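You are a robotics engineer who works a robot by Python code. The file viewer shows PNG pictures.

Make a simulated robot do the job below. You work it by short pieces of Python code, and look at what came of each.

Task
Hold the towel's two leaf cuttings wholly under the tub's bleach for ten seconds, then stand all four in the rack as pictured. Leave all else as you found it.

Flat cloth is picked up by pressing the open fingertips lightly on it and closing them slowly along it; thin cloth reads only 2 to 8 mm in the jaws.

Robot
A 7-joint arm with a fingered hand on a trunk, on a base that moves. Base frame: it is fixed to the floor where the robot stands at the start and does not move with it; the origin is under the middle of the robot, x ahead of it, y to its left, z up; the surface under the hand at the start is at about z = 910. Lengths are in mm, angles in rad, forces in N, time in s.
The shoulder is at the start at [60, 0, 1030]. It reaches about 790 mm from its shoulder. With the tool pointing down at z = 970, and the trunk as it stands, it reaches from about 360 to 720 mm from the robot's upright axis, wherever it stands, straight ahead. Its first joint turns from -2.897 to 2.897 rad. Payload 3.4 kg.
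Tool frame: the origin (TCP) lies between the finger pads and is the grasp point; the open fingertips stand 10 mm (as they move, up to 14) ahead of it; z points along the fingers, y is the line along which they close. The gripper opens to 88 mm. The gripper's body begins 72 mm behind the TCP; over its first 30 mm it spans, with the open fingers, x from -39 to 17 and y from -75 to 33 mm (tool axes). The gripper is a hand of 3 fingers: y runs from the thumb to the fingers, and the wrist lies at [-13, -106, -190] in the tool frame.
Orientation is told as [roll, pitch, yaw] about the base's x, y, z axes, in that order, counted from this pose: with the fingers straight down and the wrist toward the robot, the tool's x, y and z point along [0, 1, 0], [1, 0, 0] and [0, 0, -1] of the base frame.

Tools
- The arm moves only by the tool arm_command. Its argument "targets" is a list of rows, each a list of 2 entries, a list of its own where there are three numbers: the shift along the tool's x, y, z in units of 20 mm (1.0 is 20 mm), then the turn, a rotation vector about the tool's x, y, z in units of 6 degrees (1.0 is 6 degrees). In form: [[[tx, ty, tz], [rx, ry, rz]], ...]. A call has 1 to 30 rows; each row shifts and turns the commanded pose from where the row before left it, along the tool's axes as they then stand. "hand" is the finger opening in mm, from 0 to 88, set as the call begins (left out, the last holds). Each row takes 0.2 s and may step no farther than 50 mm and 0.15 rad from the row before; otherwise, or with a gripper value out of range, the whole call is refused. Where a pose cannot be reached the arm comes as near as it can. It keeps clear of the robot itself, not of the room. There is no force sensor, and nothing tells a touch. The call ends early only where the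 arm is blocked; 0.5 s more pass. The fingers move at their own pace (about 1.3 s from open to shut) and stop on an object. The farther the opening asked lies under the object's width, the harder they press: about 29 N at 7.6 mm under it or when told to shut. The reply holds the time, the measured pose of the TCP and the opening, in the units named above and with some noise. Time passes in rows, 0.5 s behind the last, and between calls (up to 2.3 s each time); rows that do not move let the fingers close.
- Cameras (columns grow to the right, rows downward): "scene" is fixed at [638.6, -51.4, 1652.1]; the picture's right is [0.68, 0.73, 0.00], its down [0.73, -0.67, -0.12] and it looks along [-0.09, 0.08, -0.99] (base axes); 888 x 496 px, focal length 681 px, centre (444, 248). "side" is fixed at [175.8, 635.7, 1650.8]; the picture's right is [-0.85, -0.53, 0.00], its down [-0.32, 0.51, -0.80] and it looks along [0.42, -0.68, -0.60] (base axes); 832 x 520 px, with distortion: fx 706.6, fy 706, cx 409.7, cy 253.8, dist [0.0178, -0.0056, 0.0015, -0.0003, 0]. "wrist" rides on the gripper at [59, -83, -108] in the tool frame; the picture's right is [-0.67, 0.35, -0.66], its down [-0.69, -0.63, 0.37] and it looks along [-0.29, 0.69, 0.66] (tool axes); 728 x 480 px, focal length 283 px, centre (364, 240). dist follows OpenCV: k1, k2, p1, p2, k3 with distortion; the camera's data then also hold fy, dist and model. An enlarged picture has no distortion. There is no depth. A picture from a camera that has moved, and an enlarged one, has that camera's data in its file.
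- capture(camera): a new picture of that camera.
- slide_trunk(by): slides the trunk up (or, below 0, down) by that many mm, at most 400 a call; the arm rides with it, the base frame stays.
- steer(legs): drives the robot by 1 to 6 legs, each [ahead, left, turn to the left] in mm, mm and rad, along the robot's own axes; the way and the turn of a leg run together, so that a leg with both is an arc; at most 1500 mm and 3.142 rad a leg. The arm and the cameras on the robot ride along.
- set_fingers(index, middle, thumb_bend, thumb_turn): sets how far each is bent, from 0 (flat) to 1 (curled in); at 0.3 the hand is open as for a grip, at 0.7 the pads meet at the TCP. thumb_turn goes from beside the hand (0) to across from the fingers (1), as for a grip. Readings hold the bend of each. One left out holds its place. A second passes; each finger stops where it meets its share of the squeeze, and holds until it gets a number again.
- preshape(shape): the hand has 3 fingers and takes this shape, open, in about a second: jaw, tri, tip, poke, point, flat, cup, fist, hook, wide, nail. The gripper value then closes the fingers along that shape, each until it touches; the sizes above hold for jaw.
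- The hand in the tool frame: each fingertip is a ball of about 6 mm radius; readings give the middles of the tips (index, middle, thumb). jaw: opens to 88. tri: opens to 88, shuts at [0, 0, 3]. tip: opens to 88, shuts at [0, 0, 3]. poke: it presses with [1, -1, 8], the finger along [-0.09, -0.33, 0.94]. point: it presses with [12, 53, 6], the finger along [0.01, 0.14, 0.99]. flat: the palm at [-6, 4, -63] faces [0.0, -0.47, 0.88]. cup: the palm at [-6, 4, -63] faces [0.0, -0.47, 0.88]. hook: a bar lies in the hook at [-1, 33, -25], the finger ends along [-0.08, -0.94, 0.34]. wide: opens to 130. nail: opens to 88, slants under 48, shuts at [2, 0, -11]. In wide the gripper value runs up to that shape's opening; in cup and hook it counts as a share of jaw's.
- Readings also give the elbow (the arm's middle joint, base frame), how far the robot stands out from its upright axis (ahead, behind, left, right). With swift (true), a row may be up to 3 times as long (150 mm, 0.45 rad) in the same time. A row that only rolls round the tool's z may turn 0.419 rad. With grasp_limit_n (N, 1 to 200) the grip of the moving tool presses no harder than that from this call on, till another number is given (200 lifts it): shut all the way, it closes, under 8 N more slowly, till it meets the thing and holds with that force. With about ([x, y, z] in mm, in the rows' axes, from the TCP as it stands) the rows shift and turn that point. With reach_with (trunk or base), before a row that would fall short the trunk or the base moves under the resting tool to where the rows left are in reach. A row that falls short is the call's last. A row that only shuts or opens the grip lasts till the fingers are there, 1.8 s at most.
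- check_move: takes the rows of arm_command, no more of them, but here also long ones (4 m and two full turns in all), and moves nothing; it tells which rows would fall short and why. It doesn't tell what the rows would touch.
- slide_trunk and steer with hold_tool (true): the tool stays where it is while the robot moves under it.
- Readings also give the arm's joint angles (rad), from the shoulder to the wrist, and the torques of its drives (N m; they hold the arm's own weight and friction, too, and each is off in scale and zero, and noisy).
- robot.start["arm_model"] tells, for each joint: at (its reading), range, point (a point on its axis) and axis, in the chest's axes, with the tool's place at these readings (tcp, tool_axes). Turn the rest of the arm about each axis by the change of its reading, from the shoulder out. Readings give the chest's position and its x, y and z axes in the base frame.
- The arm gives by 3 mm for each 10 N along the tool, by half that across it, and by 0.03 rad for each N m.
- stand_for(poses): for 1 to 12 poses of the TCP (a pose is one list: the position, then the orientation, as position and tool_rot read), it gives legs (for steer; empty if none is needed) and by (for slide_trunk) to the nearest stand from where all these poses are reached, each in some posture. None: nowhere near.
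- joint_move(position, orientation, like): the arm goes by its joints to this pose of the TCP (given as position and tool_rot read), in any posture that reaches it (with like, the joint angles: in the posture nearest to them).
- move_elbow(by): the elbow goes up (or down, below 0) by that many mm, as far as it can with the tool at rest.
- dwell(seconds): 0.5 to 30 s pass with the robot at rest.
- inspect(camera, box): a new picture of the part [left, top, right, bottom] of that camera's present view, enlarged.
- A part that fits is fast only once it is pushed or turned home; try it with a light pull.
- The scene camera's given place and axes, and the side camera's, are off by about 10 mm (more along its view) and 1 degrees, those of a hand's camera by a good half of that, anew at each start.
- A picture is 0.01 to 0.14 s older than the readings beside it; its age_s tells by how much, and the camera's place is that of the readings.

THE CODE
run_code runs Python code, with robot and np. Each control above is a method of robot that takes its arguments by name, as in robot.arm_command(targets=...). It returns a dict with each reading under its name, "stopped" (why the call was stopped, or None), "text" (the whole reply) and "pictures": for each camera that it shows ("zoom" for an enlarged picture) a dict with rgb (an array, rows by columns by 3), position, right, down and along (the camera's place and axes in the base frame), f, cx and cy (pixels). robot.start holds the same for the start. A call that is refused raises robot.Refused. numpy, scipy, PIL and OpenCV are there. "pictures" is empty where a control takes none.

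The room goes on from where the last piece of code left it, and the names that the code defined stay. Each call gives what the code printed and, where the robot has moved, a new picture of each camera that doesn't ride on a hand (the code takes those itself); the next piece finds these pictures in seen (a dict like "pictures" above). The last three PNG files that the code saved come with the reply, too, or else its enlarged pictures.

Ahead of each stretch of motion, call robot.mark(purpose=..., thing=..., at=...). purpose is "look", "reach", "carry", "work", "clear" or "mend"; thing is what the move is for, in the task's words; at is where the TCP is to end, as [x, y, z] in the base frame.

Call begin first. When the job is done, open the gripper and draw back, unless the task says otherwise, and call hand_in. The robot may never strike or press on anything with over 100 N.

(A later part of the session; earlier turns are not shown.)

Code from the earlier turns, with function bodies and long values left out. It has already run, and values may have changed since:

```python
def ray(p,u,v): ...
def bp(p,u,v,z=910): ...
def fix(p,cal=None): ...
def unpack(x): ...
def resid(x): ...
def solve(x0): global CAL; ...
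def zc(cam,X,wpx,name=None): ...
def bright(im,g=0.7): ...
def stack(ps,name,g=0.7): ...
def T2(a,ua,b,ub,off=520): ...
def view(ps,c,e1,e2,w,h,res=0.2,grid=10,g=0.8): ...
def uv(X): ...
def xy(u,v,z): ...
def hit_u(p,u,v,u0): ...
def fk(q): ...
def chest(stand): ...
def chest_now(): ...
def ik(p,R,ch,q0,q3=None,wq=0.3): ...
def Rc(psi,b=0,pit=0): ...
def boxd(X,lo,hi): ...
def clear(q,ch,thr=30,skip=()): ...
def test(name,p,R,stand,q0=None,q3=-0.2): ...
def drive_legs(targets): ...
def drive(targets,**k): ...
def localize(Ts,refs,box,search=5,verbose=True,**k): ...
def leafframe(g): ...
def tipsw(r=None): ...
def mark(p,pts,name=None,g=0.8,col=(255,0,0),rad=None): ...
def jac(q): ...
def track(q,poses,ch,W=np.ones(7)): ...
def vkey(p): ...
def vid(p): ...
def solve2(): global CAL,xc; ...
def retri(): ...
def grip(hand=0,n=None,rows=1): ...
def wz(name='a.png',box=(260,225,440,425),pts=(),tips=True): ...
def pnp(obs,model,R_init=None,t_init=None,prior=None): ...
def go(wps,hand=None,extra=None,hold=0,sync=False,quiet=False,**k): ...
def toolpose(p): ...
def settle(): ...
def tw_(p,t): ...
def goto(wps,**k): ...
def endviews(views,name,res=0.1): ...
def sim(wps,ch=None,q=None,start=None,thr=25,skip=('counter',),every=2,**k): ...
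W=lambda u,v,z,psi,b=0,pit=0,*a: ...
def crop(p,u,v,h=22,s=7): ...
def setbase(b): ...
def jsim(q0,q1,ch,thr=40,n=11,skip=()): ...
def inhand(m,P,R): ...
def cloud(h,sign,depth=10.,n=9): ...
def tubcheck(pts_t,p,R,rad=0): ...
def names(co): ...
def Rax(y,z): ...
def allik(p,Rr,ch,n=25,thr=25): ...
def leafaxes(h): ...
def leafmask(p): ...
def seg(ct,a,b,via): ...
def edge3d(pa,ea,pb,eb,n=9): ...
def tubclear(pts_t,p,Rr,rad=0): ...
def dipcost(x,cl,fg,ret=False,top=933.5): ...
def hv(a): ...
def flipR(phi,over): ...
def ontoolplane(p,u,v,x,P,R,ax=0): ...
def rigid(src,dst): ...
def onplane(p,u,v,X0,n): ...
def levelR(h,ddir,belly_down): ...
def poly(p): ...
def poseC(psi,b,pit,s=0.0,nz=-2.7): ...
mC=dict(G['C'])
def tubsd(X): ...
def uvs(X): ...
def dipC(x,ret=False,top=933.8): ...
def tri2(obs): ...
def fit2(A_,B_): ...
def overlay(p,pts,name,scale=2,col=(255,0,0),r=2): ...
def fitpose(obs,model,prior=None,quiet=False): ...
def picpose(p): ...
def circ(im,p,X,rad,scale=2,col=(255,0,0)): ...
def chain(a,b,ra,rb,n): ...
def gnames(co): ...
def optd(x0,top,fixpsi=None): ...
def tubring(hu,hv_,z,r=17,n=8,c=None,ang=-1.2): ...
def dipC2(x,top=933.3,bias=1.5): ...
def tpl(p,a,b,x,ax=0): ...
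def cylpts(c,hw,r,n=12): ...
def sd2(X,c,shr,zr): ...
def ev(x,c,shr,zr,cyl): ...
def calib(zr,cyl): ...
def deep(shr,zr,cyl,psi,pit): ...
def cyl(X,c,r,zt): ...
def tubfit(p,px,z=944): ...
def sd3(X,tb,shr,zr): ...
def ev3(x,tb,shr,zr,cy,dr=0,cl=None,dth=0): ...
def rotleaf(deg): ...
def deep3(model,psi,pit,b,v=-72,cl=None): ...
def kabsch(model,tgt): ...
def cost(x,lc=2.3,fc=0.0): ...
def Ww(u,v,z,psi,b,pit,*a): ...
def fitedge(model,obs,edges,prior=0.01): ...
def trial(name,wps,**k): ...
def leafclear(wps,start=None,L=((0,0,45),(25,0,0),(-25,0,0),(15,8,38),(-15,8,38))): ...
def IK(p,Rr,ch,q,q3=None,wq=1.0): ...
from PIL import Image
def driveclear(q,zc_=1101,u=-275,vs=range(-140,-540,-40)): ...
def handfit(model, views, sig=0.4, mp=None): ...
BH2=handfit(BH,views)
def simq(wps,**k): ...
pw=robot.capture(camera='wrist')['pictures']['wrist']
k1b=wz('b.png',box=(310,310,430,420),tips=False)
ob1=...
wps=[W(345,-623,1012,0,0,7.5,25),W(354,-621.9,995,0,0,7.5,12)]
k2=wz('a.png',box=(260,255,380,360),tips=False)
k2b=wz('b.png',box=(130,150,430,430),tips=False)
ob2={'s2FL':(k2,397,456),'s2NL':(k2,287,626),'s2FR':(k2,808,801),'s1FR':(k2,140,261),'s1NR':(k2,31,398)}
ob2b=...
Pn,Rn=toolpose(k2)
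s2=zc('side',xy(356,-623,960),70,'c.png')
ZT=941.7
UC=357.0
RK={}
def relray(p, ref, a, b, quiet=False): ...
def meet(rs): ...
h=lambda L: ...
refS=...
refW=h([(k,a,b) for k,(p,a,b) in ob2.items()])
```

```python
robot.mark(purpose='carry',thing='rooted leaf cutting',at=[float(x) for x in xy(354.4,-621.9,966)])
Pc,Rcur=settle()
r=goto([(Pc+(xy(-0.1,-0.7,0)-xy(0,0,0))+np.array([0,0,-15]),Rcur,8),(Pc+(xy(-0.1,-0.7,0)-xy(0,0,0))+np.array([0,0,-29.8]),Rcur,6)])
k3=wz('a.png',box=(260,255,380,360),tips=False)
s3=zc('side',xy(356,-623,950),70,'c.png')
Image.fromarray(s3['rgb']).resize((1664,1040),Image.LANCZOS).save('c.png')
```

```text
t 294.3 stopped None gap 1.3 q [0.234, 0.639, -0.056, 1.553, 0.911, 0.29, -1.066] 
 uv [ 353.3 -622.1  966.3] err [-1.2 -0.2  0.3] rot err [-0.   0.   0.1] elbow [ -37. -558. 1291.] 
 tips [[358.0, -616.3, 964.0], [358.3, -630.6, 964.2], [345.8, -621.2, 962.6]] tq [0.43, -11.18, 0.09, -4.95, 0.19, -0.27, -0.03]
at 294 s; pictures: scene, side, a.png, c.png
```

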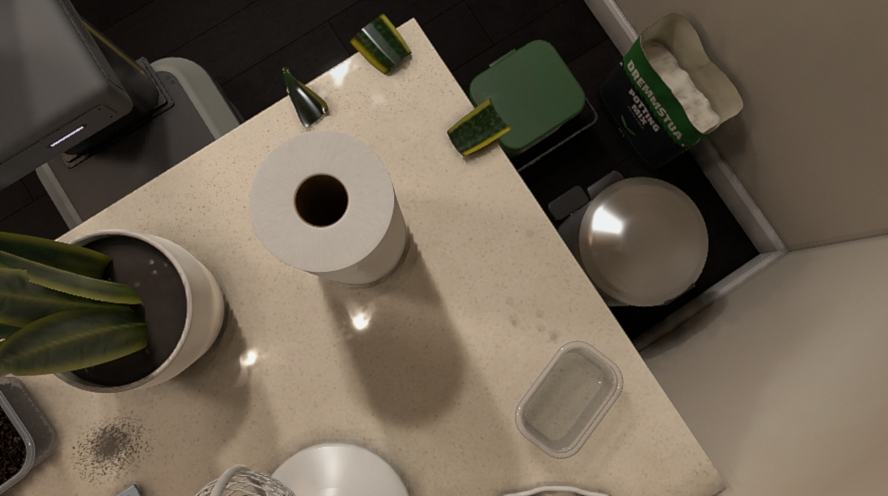

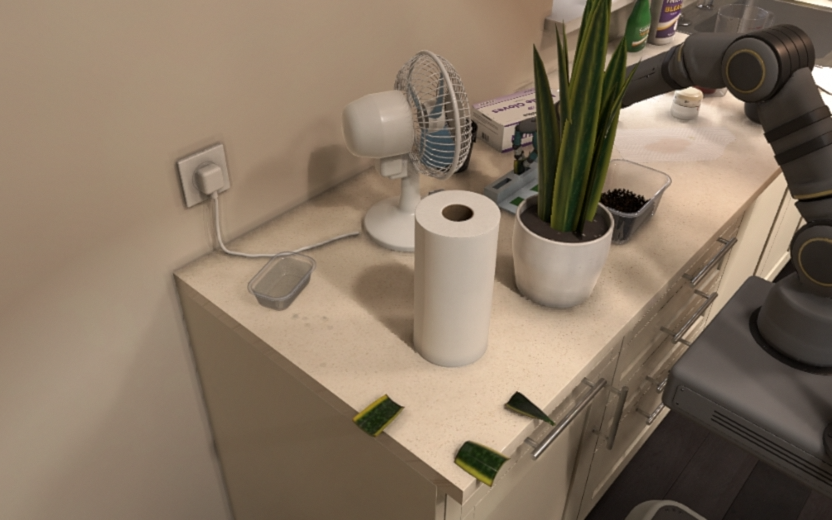

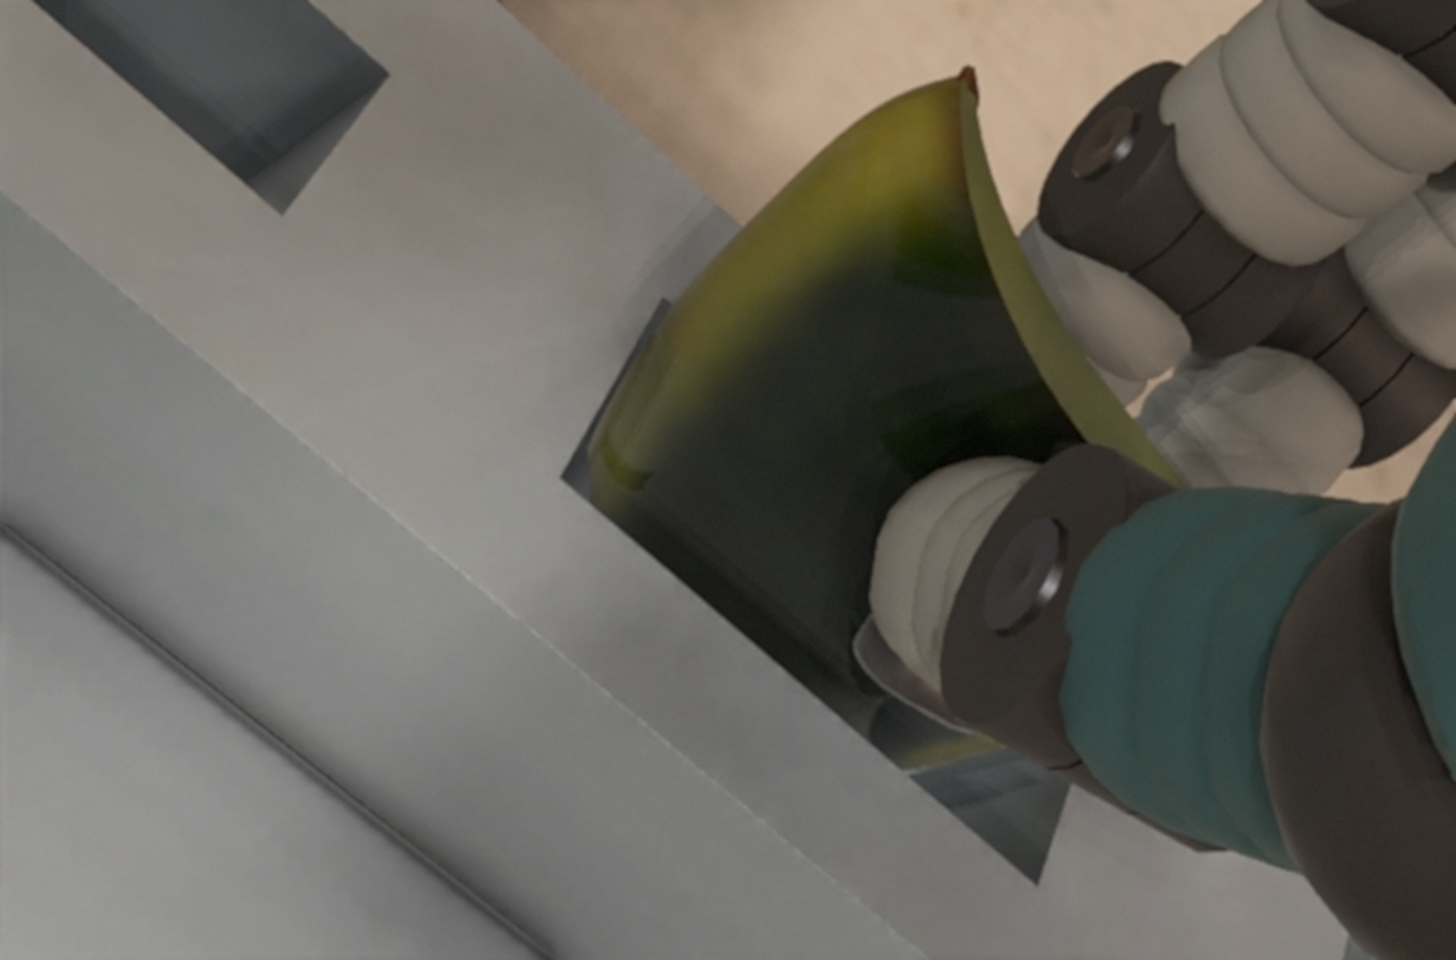

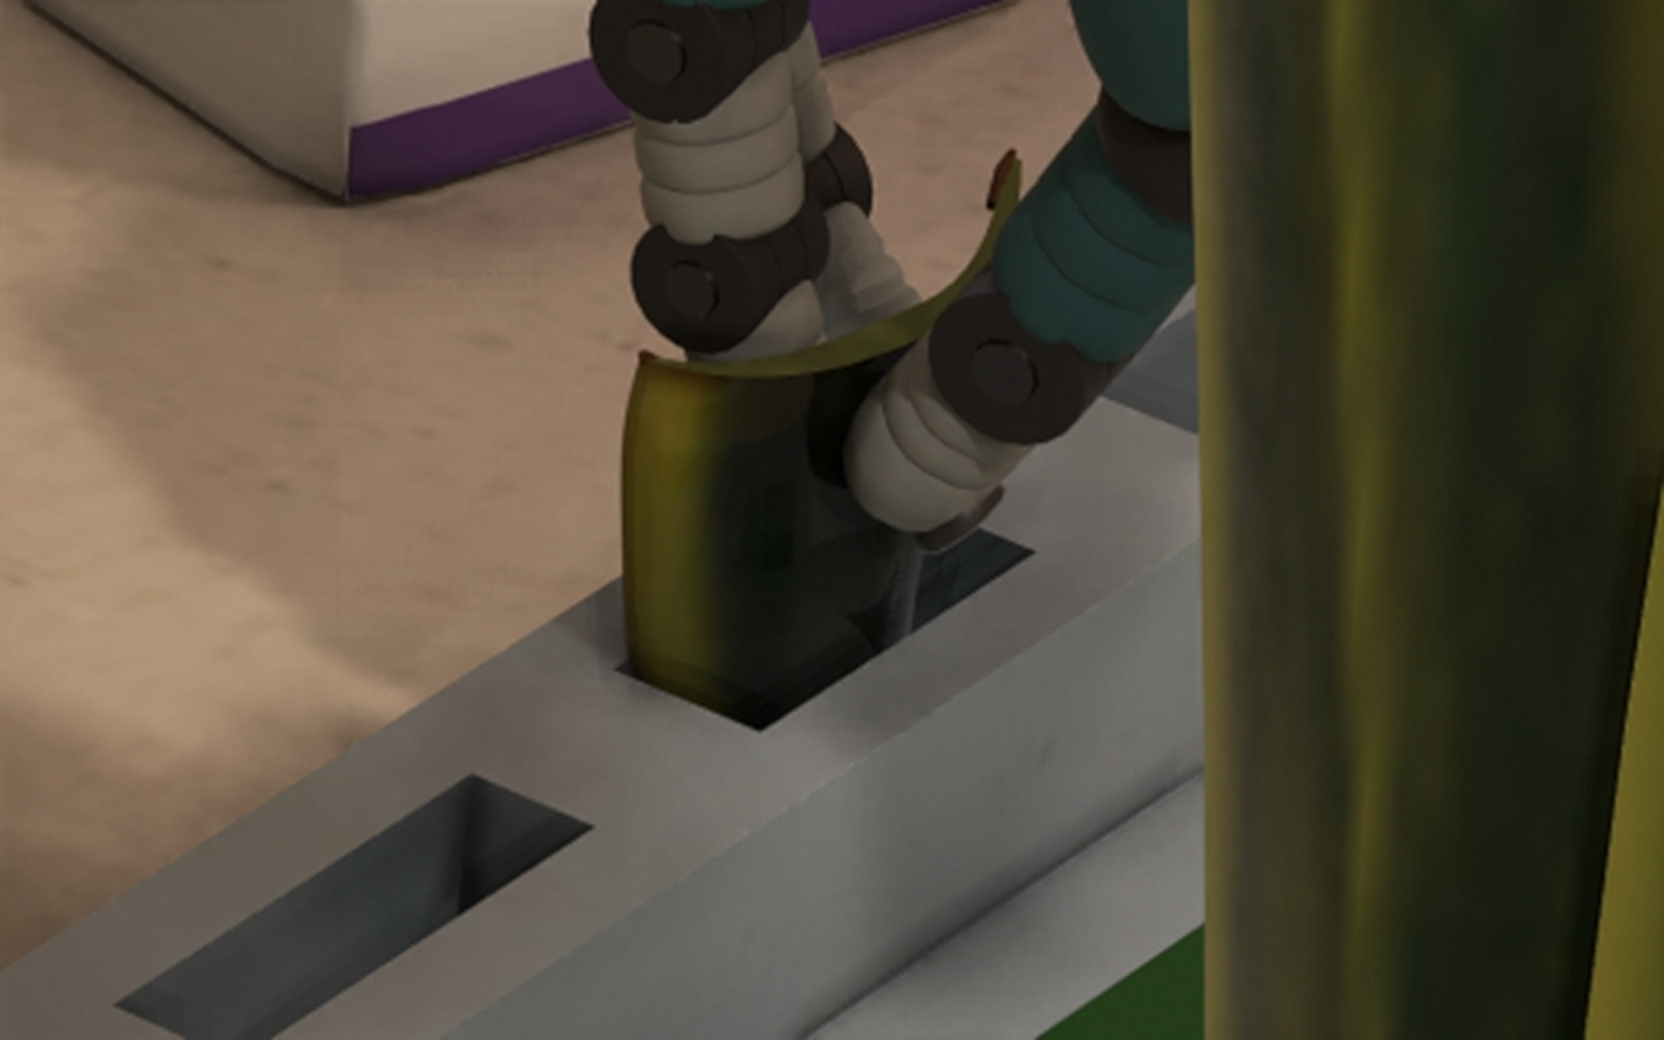

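```python
print([np.round(j['range'],2).tolist() for j in robot.start['arm_model']['joints']] if isinstance(robot.start['arm_model'],dict) and 'joints' in robot.start['arm_model'] else robot.start['arm_model'])
ch=chest_now()
for nm,t in {'C':W(-20,-154,915,0,0,88),'D':W(-12,-48,918,8,0,88)}.items():
    print(nm);o=allik(t[0],t[1],ch,n=25,thr=50);print(o)
zC=zc('scene',xy(5,-150,915),110,'a.png');zC2=zc('side',xy(5,-150,915),90,'b.png')
print({k:np.round(v,1).tolist() for k,v in mC.items()})
```

```text
{'at': [0.92572, -0.17139, -0.1487, 2.04081, 0.63408, 1.02957, -1.3446], 'range': [[-2.86234, 2.86234], [-1.46608, 2.05949], [-2.56563, 2.56563], [0.03491, 2.56563], [-2.86234, 2.86234], [-2.00713, 2.00713], [-3.00197, 3.00197]], 'point': [[60.6, -0.2, -153.2], [60.7, -0.2, 0.3], [52.8, 10.4, 77.3], [50.2, 5.5, 262.7], [100.4, -86.9, 265.9], [198.2, -263.3, 203.3], [240.3, -263.3, 147.3]], 'axis': [[-0.0007, 0.0002, -1.0], [0.7991, 0.6013, -0.0004], [-0.1018, 0.1361, 0.9855], [0.8781, 0.4779, 0.0248], [0.463, -0.8353, -0.2964], [0.779, 0.224, 0.5856], [0.6009, -0.0001, -0.7993]], 'slides': [False, False, False, False, False, False, False], 'tcp': [303.9, -250.7, 13.4], 'tool_axes': [[0.0003, 1.0, 0.0001], [1.0, -0.0003, -0.0011], [-0.0011, 0.0001, -1.0]]}
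C
[(np.float64(0.24530261664191677), [-2.45, 1.81, -0.86, 1.61, -0.72, 1.41, 2.66], {'counter': (48, 'hand8'), 'plat': (35, 'fore')}, [-386.0, -330.0, 1018.0], [-213.0, -167.0, 816.0]), (np.float64(0.21681305369243664), [-2.47, 1.84, -0.89, 1.61, -0.68, 1.39, 2.64], {'counter': (48, 'hand8'), 'plat': (29, 'fore')}, [-388.0, -336.0, 1012.0], [-213.0, -167.0, 816.0]), (np.float64(0.21526973703412877), [-2.02, 1.48, -0.44, 1.61, 1.89, -1.79, -0.23], {'counter': (48, 'hand8')}, [-313.0, -266.0, 1095.0], [-213.0, -167.0, 816.0]), (np.float64(0.11708619518635666), [-1.91, 1.44, -0.33, 1.61, 1.78, -1.89, -0.2], {'counter': (48, 'hand8')}, [-289.0, -258.0, 1105.0], [-213.0, -167.0, 816.0]), (np.float64(0.06526527091223944), [-1.92, 1.44, -0.35, 1.61, -1.34, 1.87, 2.94], {'counter': (48, 'hand8')}, [-293.0, -259.0, 1104.0], [-213.0, -167.0, 816.0]), (np.float64(4.3260994786464835e-09), [-1.77, 1.4, -0.2, 1.61, -1.49, 2.01, 2.96], {'counter': (48, 'hand8')}, [-258.0, -251.0, 1113.0], [-213.0, -167.0, 816.0]), (np.float64(1.5453283097599524e-10), [-2.63, 2.06, -1.04, 1.61, -0.38, 1.27, 2.44], {'counter': (48, 'hand8'), 'plat': (-17, 'fore')}, [-392.0, -375.0, 965.0], [-213.0, -167.0, 816.0]), (np.float64(1.6964207816272392e-13), [-2.63, 2.06, -1.04, 1.61, -0.38, 1.27, 2.44], {'counter': (48, 'hand8'), 'plat': (-17, 'fore')}, [-392.0, -375.0, 965.0], [-213.0, -167.0, 816.0]), (np.float64(4.440892098500626e-16), [-1.77, 1.4, -0.2, 1.61, 1.66, -2.01, -0.18], {'counter': (48, 'hand8')}, [-258.0, -251.0, 1113.0], [-213.0, -167.0, 816.0])]
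D
[(np.float64(0.2938755850866477), [-1.94, 1.61, -0.54, 1.21, -1.4, 1.71, 2.71], {'counter': (40, 'hand8')}, [-289.0, -261.0, 1064.0], [-202.0, -87.0, 819.0]), (np.float64(0.29011598040070385), [-1.93, 1.61, -0.53, 1.21, -1.41, 1.72, 2.71], {'counter': (40, 'hand8')}, [-288.0, -261.0, 1064.0], [-202.0, -87.0, 819.0]), (np.float64(0.2540620156864135), [-2.16, 1.81, -0.9, 1.21, -0.99, 1.48, 2.61], {'counter': (40, 'hand8')}, [-329.0, -288.0, 1021.0], [-202.0, -87.0, 819.0]), (np.float64(0.20450403581091647), [-1.84, 1.56, -0.41, 1.21, 1.59, -1.8, -0.43], {'counter': (40, 'hand8')}, [-270.0, -255.0, 1074.0], [-202.0, -87.0, 819.0]), (np.float64(0.09310301334844095), [-1.72, 1.52, -0.23, 1.21, -1.73, 1.91, 2.71], {'counter': (40, 'hand8')}, [-243.0, -249.0, 1083.0], [-202.0, -87.0, 819.0]), (np.float64(0.056952001767937466), [-1.68, 1.51, -0.18, 1.21, 1.35, -1.95, -0.44], {'counter': (40, 'hand8')}, [-234.0, -248.0, 1085.0], [-202.0, -87.0, 819.0]), (np.float64(1.3984023716773208e-08), [-2.32, 2.06, -1.22, 1.21, -0.55, 1.31, 2.43], {'counter': (40, 'hand8'), 'plat': (8, 'upper')}, [-342.0, -323.0, 970.0], [-202.0, -87.0, 819.0]), (np.float64(4.440892098500626e-16), [-1.61, 1.5, -0.08, 1.21, 1.24, -2.01, -0.46], {'counter': (40, 'hand8')}, [-219.0, -247.0, 1087.0], [-202.0, -87.0, 819.0])]
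{'bl': [885.0, -9.1, 911.9], 'br': [912.9, -26.1, 917.4], 'tl': [938.3, 41.5, 913.6], 'tr': [940.8, 36.8, 915.3], 'F0': [913.1, -26.3, 917.2], 'N0': [885.0, -9.2, 911.8], 'F1': [916.3, -23.1, 917.1], 'N1': [886.5, -5.8, 911.5], 'F2': [919.8, -19.2, 916.0], 'N2': [889.0, -2.1, 910.9], 'F3': [922.9, -14.4, 914.7], 'N3': [892.6, 1.9, 910.8], 'F4': [925.8, -6.7, 914.0], 'N4': [898.4, 7.8, 911.0], 'F5': [928.2, 0.8, 913.5], 'N5': [904.7, 14.2, 910.6], 'F6': [930.1, 8.0, 913.1], 'N6': [911.3, 21.2, 910.5], 'F7': [931.1, 14.4, 913.0], 'N7': [916.2, 25.2, 910.7], 'F8': [932.5, 20.8, 913.8], 'N8': [921.1, 29.1, 911.2], 'F9': [934.6, 27.3, 914.7], 'N9': [925.9, 32.9, 912.0], 'F10': [936.8, 31.0, 914.8], 'N10': [930.1, 35.9, 912.4], 'F11': [938.9, 34.2, 915.0], 'N11': [934.3, 38.8, 912.9], 'F12': [941.0, 36.9, 915.2], 'N12': [938.4, 41.6, 913.4], 'k0': [903.2, -20.3, 910.0], 'k1': [905.9, -17.1, 910.0], 'k2': [909.0, -13.2, 910.0], 'k3': [912.3, -8.7, 910.0], 'k4': [916.2, -1.6, 910.0], 'k5': [920.0, 5.5, 910.0], 'k6': [923.5, 12.6, 910.0], 'k7': [925.9, 18.2, 910.0], 'k8': [928.5, 23.7, 910.0], 'k9': [931.5, 29.2, 910.0], 'k10': [934.5, 32.7, 910.4], 'k11': [937.3, 35.8, 910.9], 'k12': [940.1, 38.5, 911.4]}
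at 294 s; pictures: 942_zoom.png, 943_zoom.png
```

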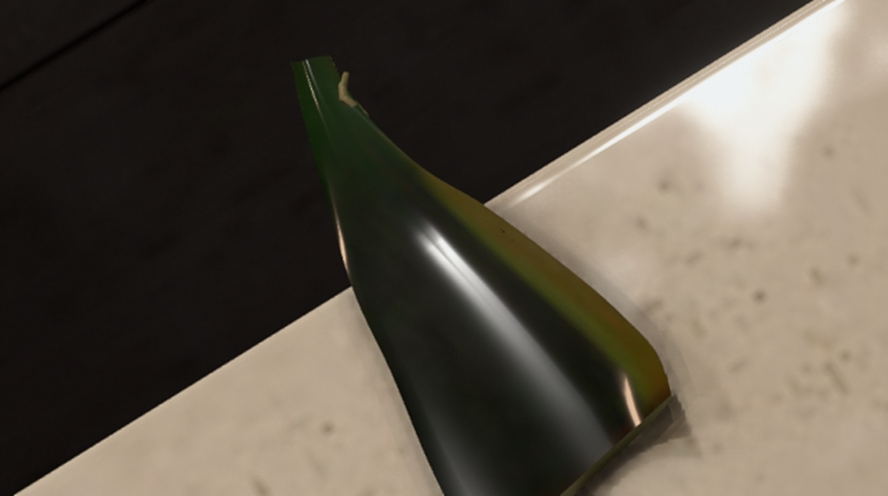

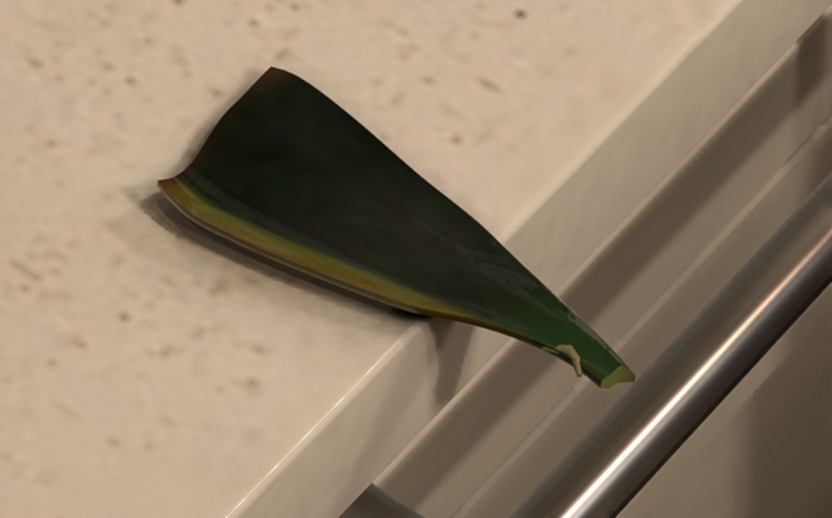

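```python
zC=zc('scene',xy(7,-152,915),135,'a.png');zC2=zc('side',xy(5,-152,915),80,'b.png')
Image.fromarray(zC['rgb']).resize((1776,992),Image.LANCZOS).save('a.png');Image.fromarray(zC2['rgb']).resize((1664,1040),Image.LANCZOS).save('b.png')
```

```text
at 294 s; pictures: a.png, b.png
```

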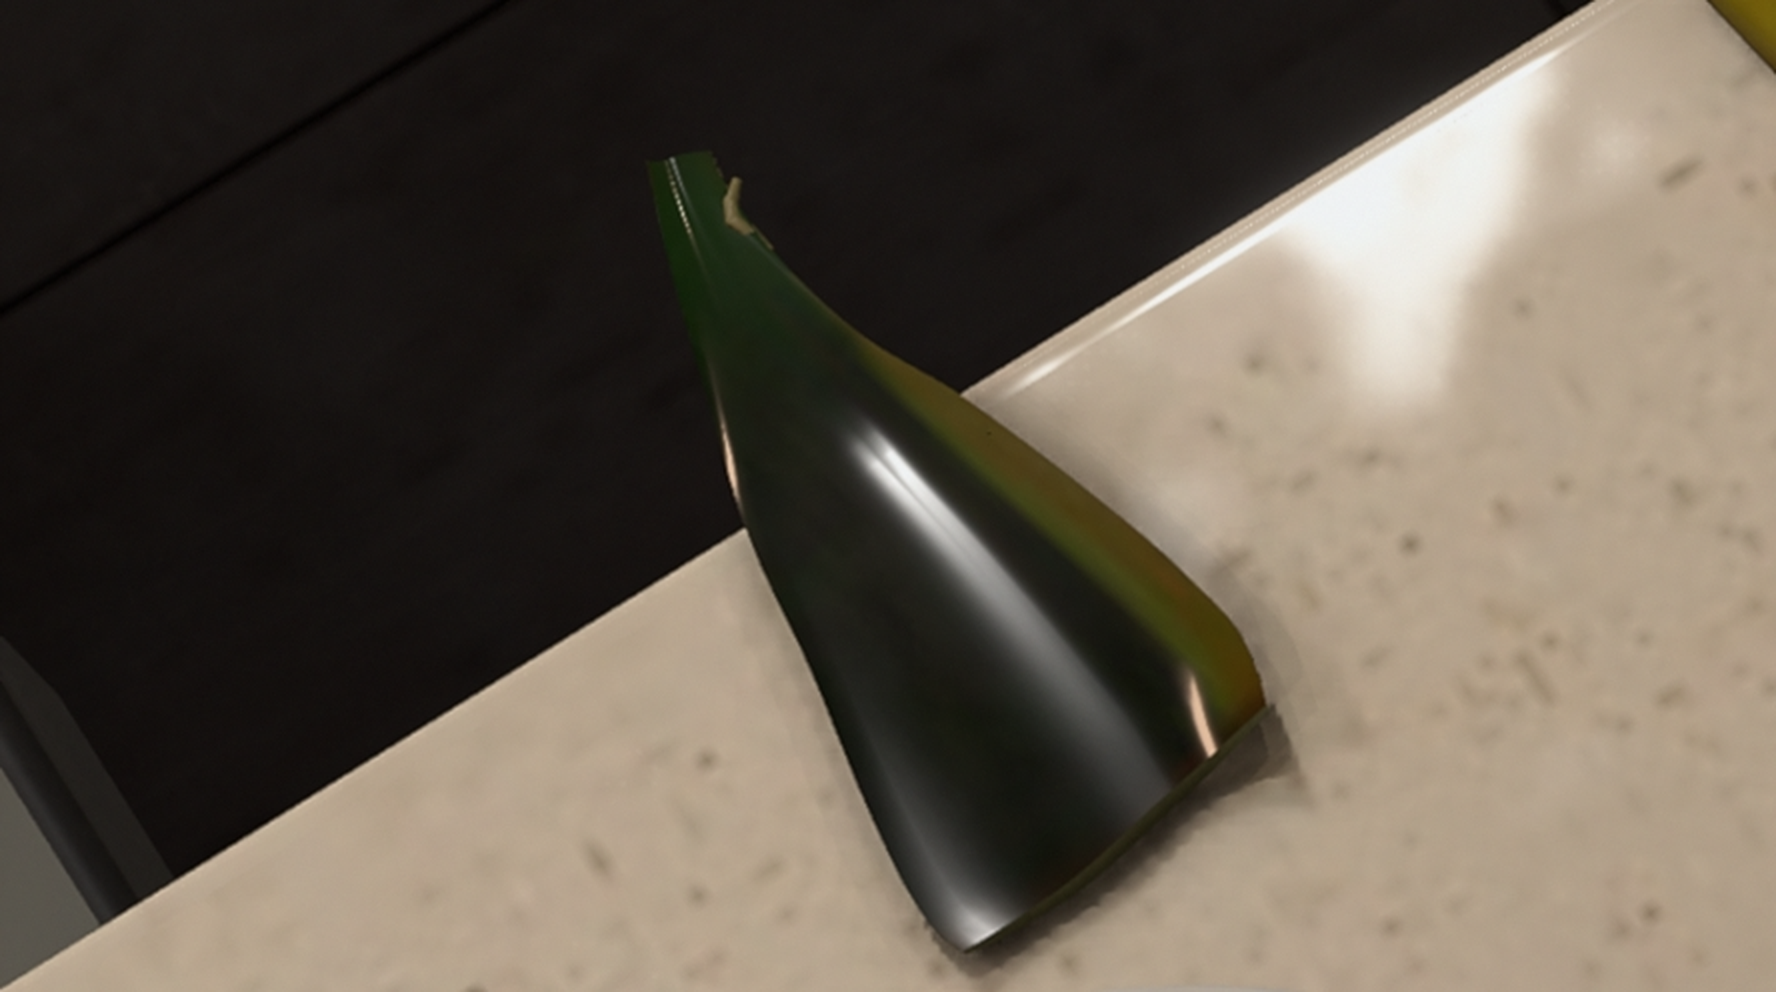

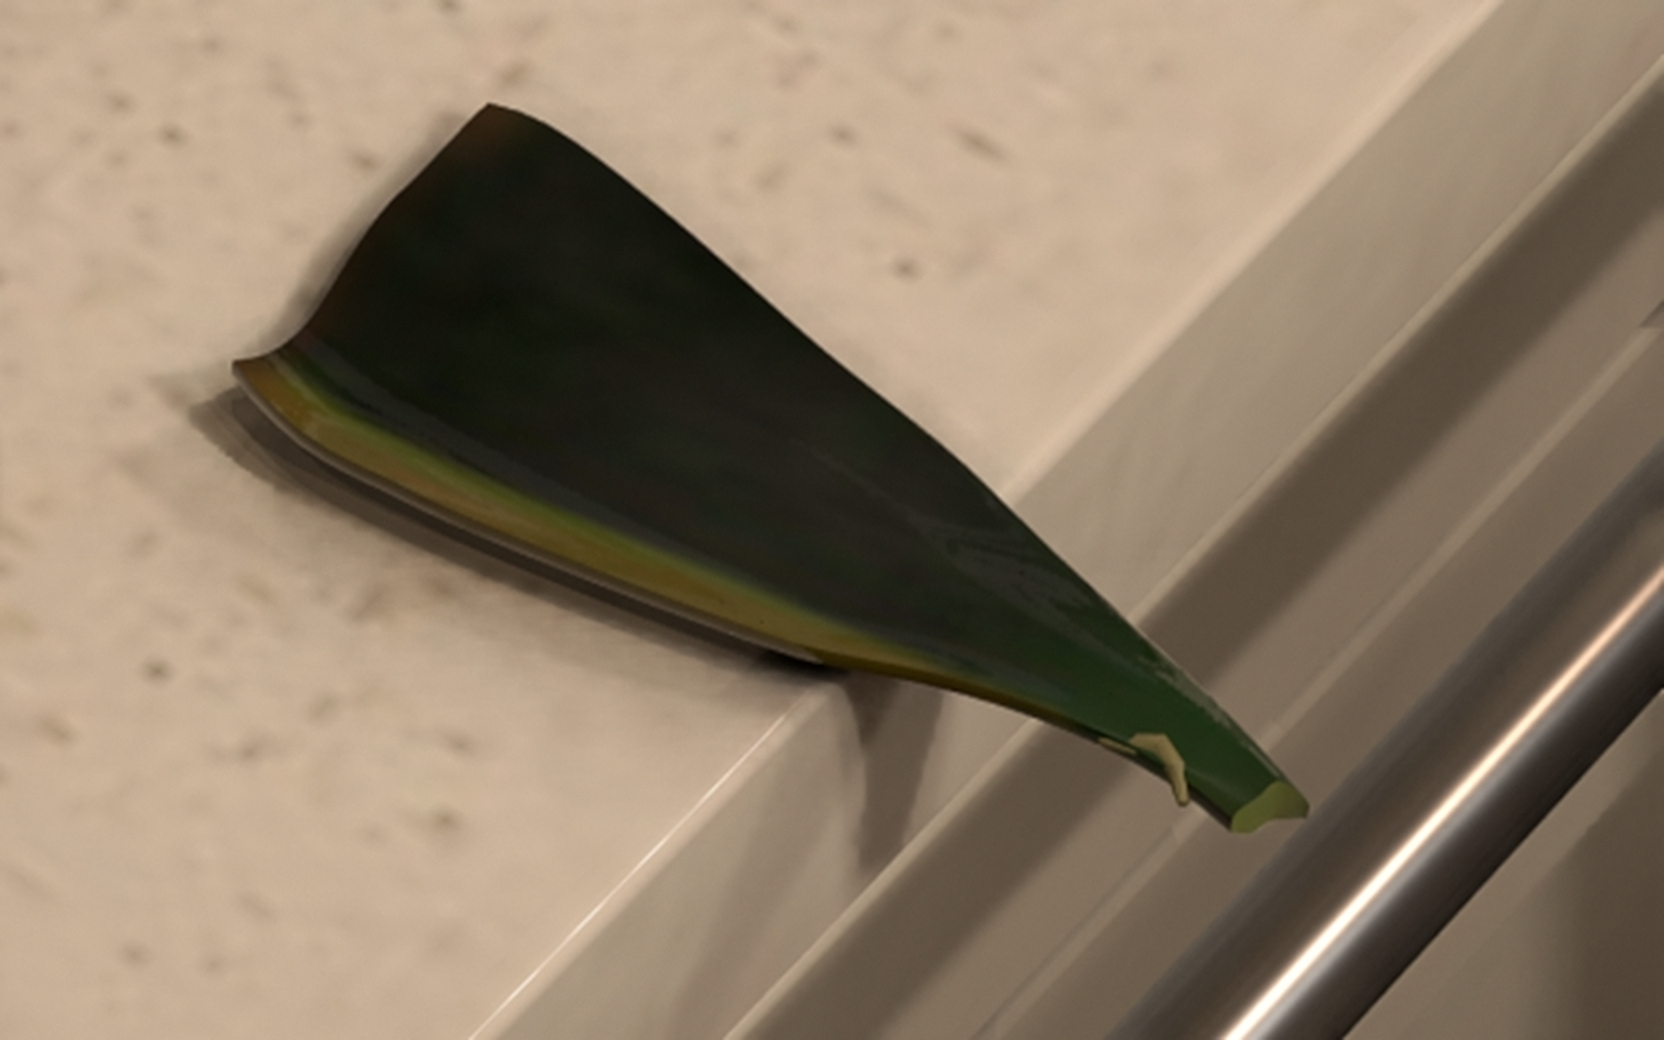

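```python
def curve3(pa,A2,pb,B2):
    # for each pixel of A2 find the point of polyline B2 whose ray meets it
    B2=np.array(B2,float);Bs=np.vstack([np.linspace(B2[i],B2[i+1],40) for i in range(len(B2)-1)])
    rb=[ray(fix(pb),x/2,y/2) for x,y in Bs];out=[]
    for a,b in A2:
        o,d=ray(fix(pa),a/2,b/2);d=d/np.linalg.norm(d);best=None
        for o2,d2 in rb:
            d2=d2/np.linalg.norm(d2);n=np.cross(d,d2);e=abs((o2-o)@n)/np.linalg.norm(n)
            if best is None or e<best[0]: best=(e,o2,d2)
        X,_e=meet([(o,d),(best[1],best[2])]);out.append(X)
    return out
C3={}
for k,a,b in [('bL',(1273,706),(234,363)),('bR',(968,953),(490,103)),('tR',(646,161),(1308,814)),('tL',(712,152),(1233,830)),('nub',(737,179),(1186,803))]:
    rs=[ray(fix(zC),a[0]/2,a[1]/2),ray(fix(zC2),b[0]/2,b[1]/2)];X,e=meet([(o,d/np.linalg.norm(d)) for o,d in rs]);C3[k]=X;print(k,uv(X),e)
Ls=curve3(zC,[(770,248),(820,298),(870,343),(960,393),(1030,442),(1100,495),(1170,557),(1240,632),(1258,672)],zC2,[(1233,815),(1100,738),(950,688),(820,660),(600,575),(400,490),(320,450),(270,405),(234,365)])
Rs=curve3(zC,[(668,250),(690,330),(715,420),(745,525),(782,605),(820,690),(860,785),(900,880),(935,930)],zC2,[(1308,814),(1200,690),(1050,555),(950,455),(800,330),(600,160),(540,120),(490,103)])
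for i,(a,b) in enumerate(zip(Ls,Rs)): print(uv(a),uv(b));C3['L%d'%i]=a;C3['R%d'%i]=b
for a,b in [(750,527),(960,393),(1600,0),(0,990)]: print('edge',uv(bp(fix(zC),a/2,b/2,910)))
for a,b in [(470,1038),(820,675),(1500,0)]: print('edge side',uv(bp(fix(zC2),a/2,b/2,910)))
print(np.linalg.norm(C3['bL']-C3['bR']))
```

```text
bL [  40.7 -134.6  917.3] [0.37, 0.37]
bR [  43.4 -167.6  912.8] [0.37, 0.37]
tR [ -29.7 -153.8  913.6] [0.1, 0.1]
tL [ -27.1 -148.7  914.4] [0.05, 0.05]
nub [ -23.8 -148.2  914.7] [0.1, 0.1]
[ -17.  -149.   914.8] [ -22.1 -156.4  913.6]
[ -11.3 -147.7  914.1] [ -15.3 -158.5  913.2]
[  -5.9 -146.2  913.4] [  -7.8 -160.9  912.2]
[   2.1 -142.2  914. ] [   1.1 -163.6  911.5]
[   9.4 -139.4  915. ] [   9.2 -164.6  912.5]
[  16.9 -136.9  915.8] [  17.4 -165.8  912.7]
[  24.8 -134.8  916.2] [  26.2 -167.4  912.6]
[  33.9 -133.3  917.1] [  35.1 -168.9  912.7]
[  37.9 -133.9  917.5] [  40.5 -168.7  913. ]
edge [   0.9 -163.3  910. ]
edge [   0.6 -142.   910. ]
edge [  0.8 -77.4 910. ]
edge [   0.9 -238.   910. ]
edge side [   0.6 -106.2  910. ]
edge side [   0.8 -144.9  910. ]
edge side [  -0.3 -223.5  910. ]
33.36759401670726
at 294 s; pictures: none, as the robot has not moved
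```

```python
robot.mark(purpose='clear',thing='rooted leaf cutting',at=[float(x) for x in xy(353.3,-622.1,966.3)])
r=grip(20,None,1)
k4=wz('a.png',box=(260,255,380,360),tips=False)
s4=zc('side',xy(356,-623,950),70,'c.png')
Image.fromarray(s4['rgb']).resize((1664,1040),Image.LANCZOS).save('c.png')
```

```text
t 295.7 pos [624.8, -512.1, 965.8] rot [0.004, -0.143, -0.178] gap 19.1 stopped None 
 q [0.237, 0.637, -0.054, 1.555, 0.913, 0.29, -1.07] elbow [253.1, -374.9, 1291.2] base [25.9, -289.3, -0.185] trunk [-575.0, 15.0]
[[5.3, 16.1, 3.8], [-9.0, 16.5, 2.5], [0.6, -16.1, 3.0]] [0.61, 0.61, 0.61, 1.0] [array([ 368.9, -617. ,  964.4]), array([ 369.1, -631.3,  965.6]), array([ 336.9, -621.8,  960.5])]
at 296 s; pictures: scene, side, a.png, c.png
```

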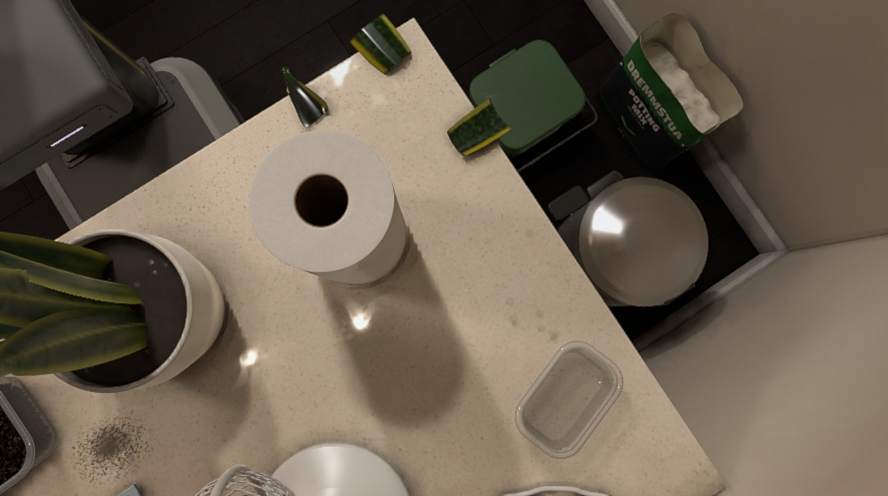

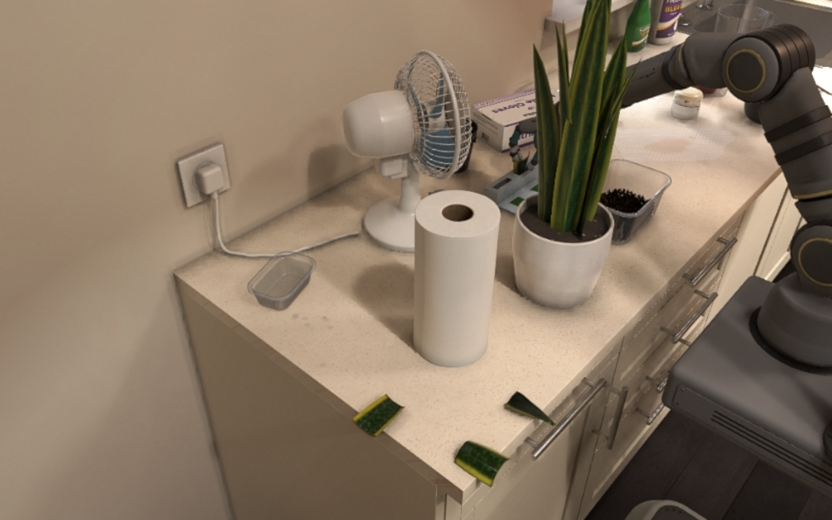

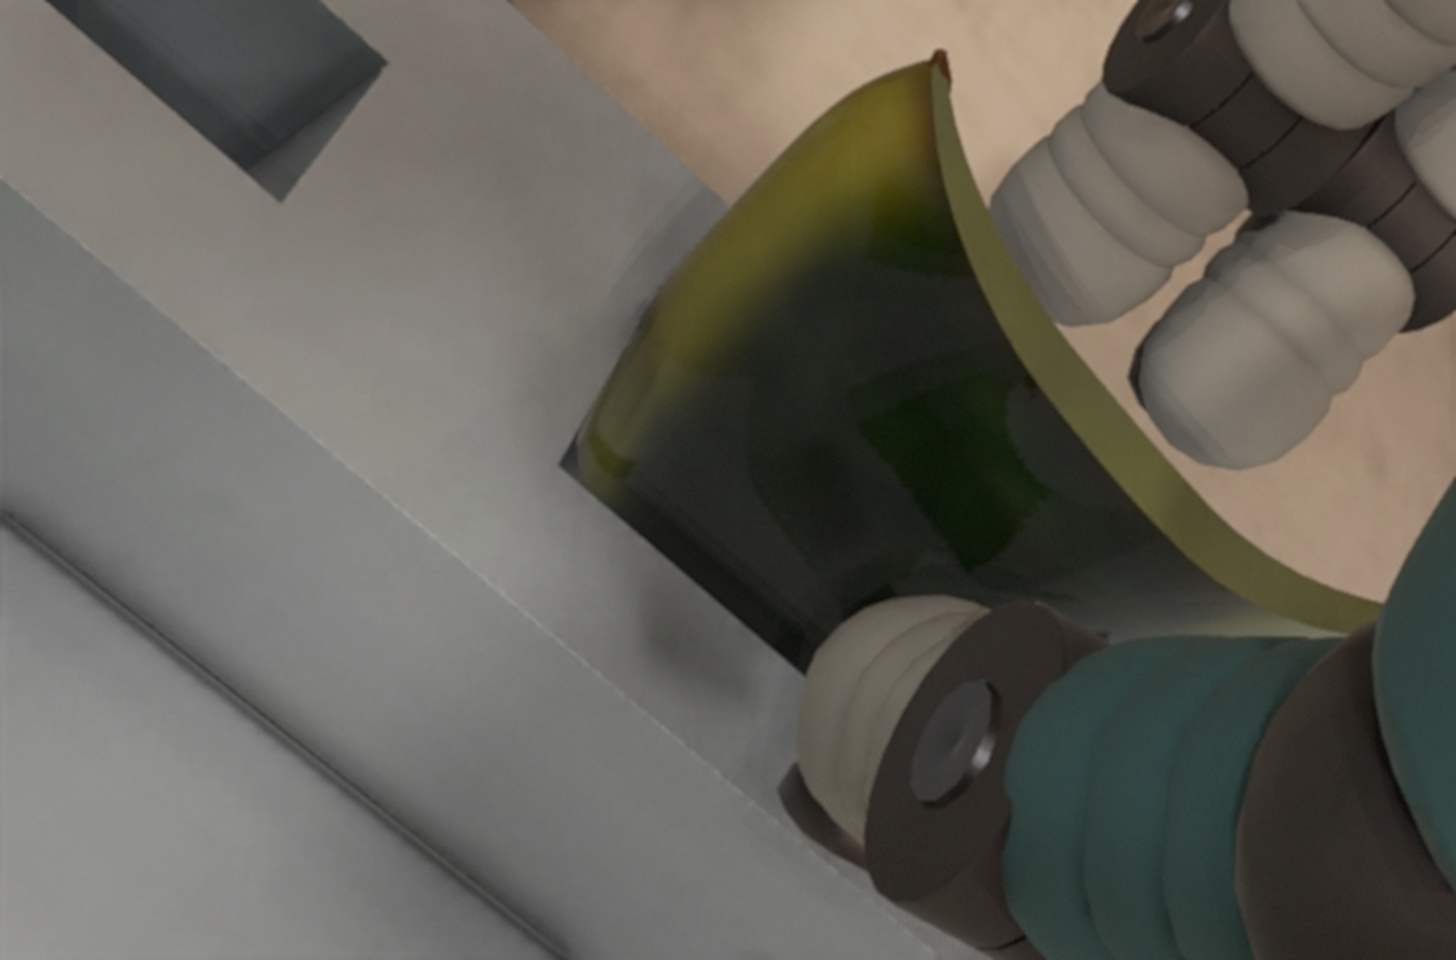

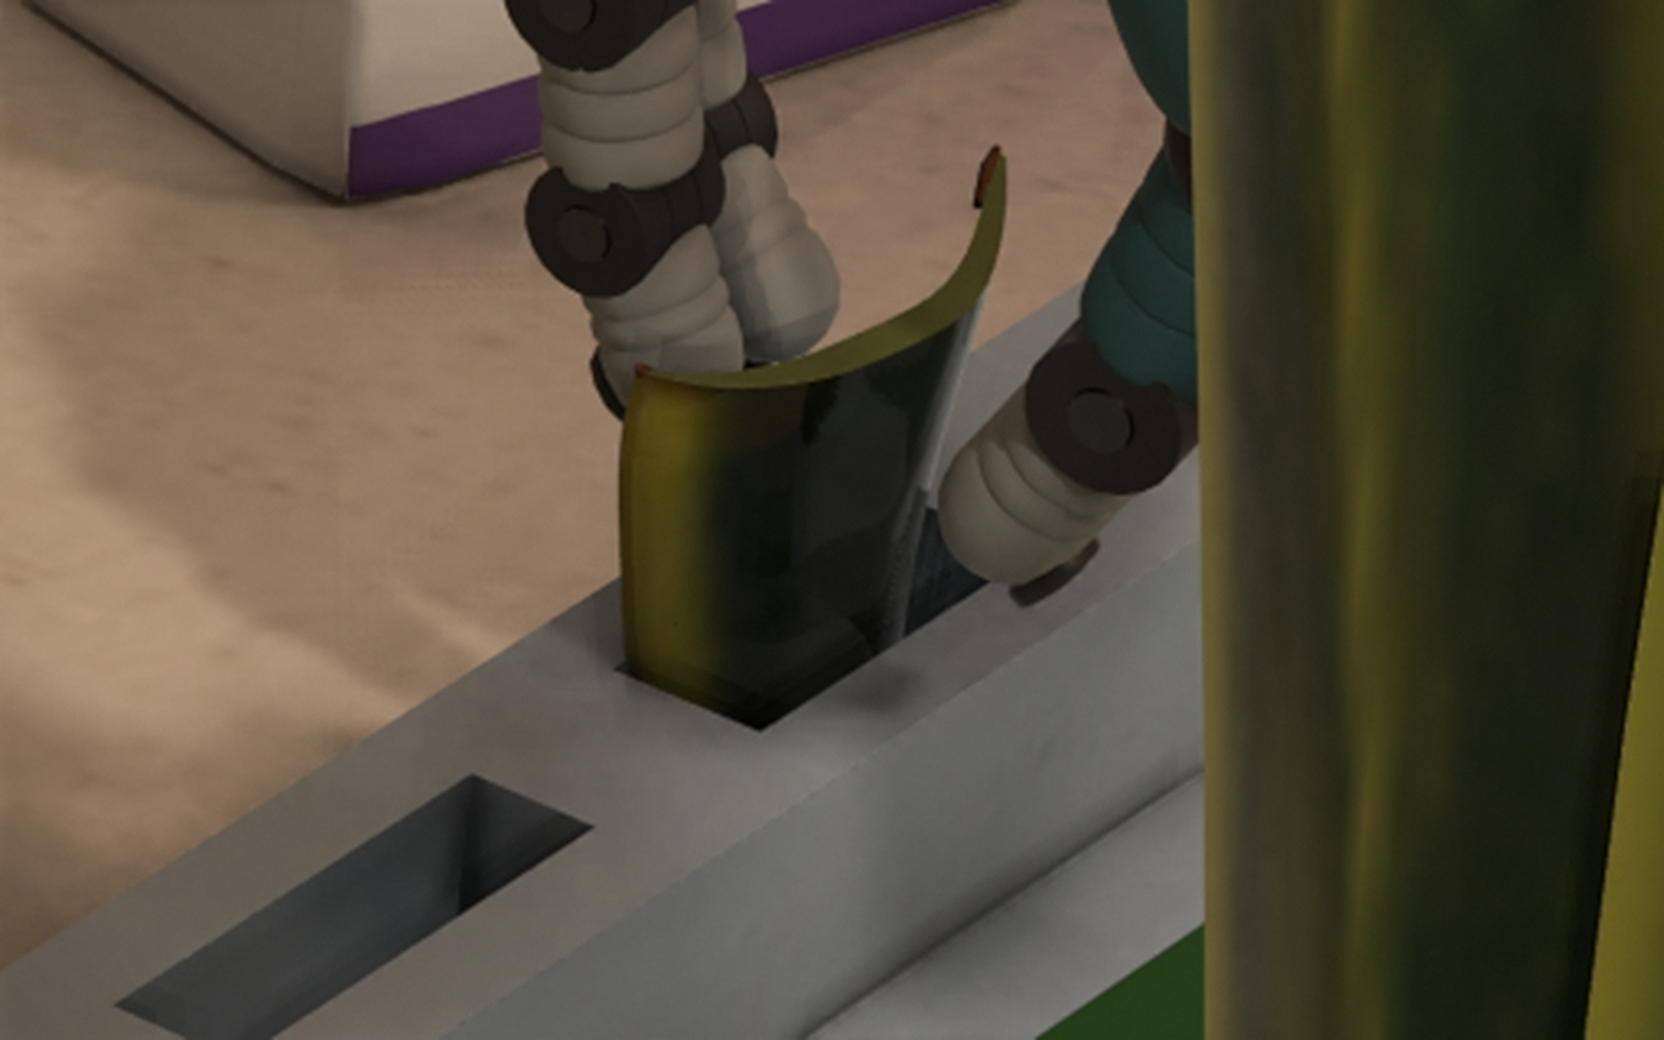

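```python
import cv2
def rectify(p,z,u0,u1,v0,v1,s=6):
    q=fix(p);us=np.arange(u1,u0,-1/s);vs=np.arange(v0,v1,-1/s)
    O0=xy(0,0,z);dU=xy(1,0,z)-O0;dV=xy(0,1,z)-O0
    X=O0+us[:,None,None]*dU+vs[None,:,None]*dV-np.array(q['position'])
    d=X@np.array(q['along']);mx=q['cx']+q['f']*(X@np.array(q['right']))/d;my=q['cy']+q['f']*(X@np.array(q['down']))/d
    return cv2.remap(p['rgb'],(mx-0.5).astype('f4'),(my-0.5).astype('f4'),cv2.INTER_CUBIC)
im=rectify(pw,916.2,250,380,-505,-805,6)
Image.fromarray(im).save('a.png')
im2=rectify(k1b,941.7,335,380,-690,-800,14);Image.fromarray(im2).save('b.png')
g=(im[...,1].astype(int)-im[...,0]>12)&(im[...,1].astype(int)-im[...,2]>15)
n,lab,stt,cen=cv2.connectedComponentsWithStats(g.astype('u1'))
for s_ in stt[1:]:
    if s_[4]>3000: print('v',-505-s_[0]/6,-505-(s_[0]+s_[2])/6,'w',s_[2]/6,'u',380-s_[1]/6,'h',s_[3]/6)
```

```text
v -748.8333333333334 -766.1666666666667 w 17.333333333333332 u 331.1666666666667 h 37.833333333333336
v -678.8333333333334 -702.8333333333334 w 24.0 u 330.5 h 37.5
v -542.8333333333334 -572.1666666666666 w 29.333333333333332 u 326.8333333333333 h 34.166666666666664
v -608.6666666666666 -638.1666666666666 w 29.5 u 325.1666666666667 h 32.166666666666664
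at 296 s; pictures: a.png, b.png
```

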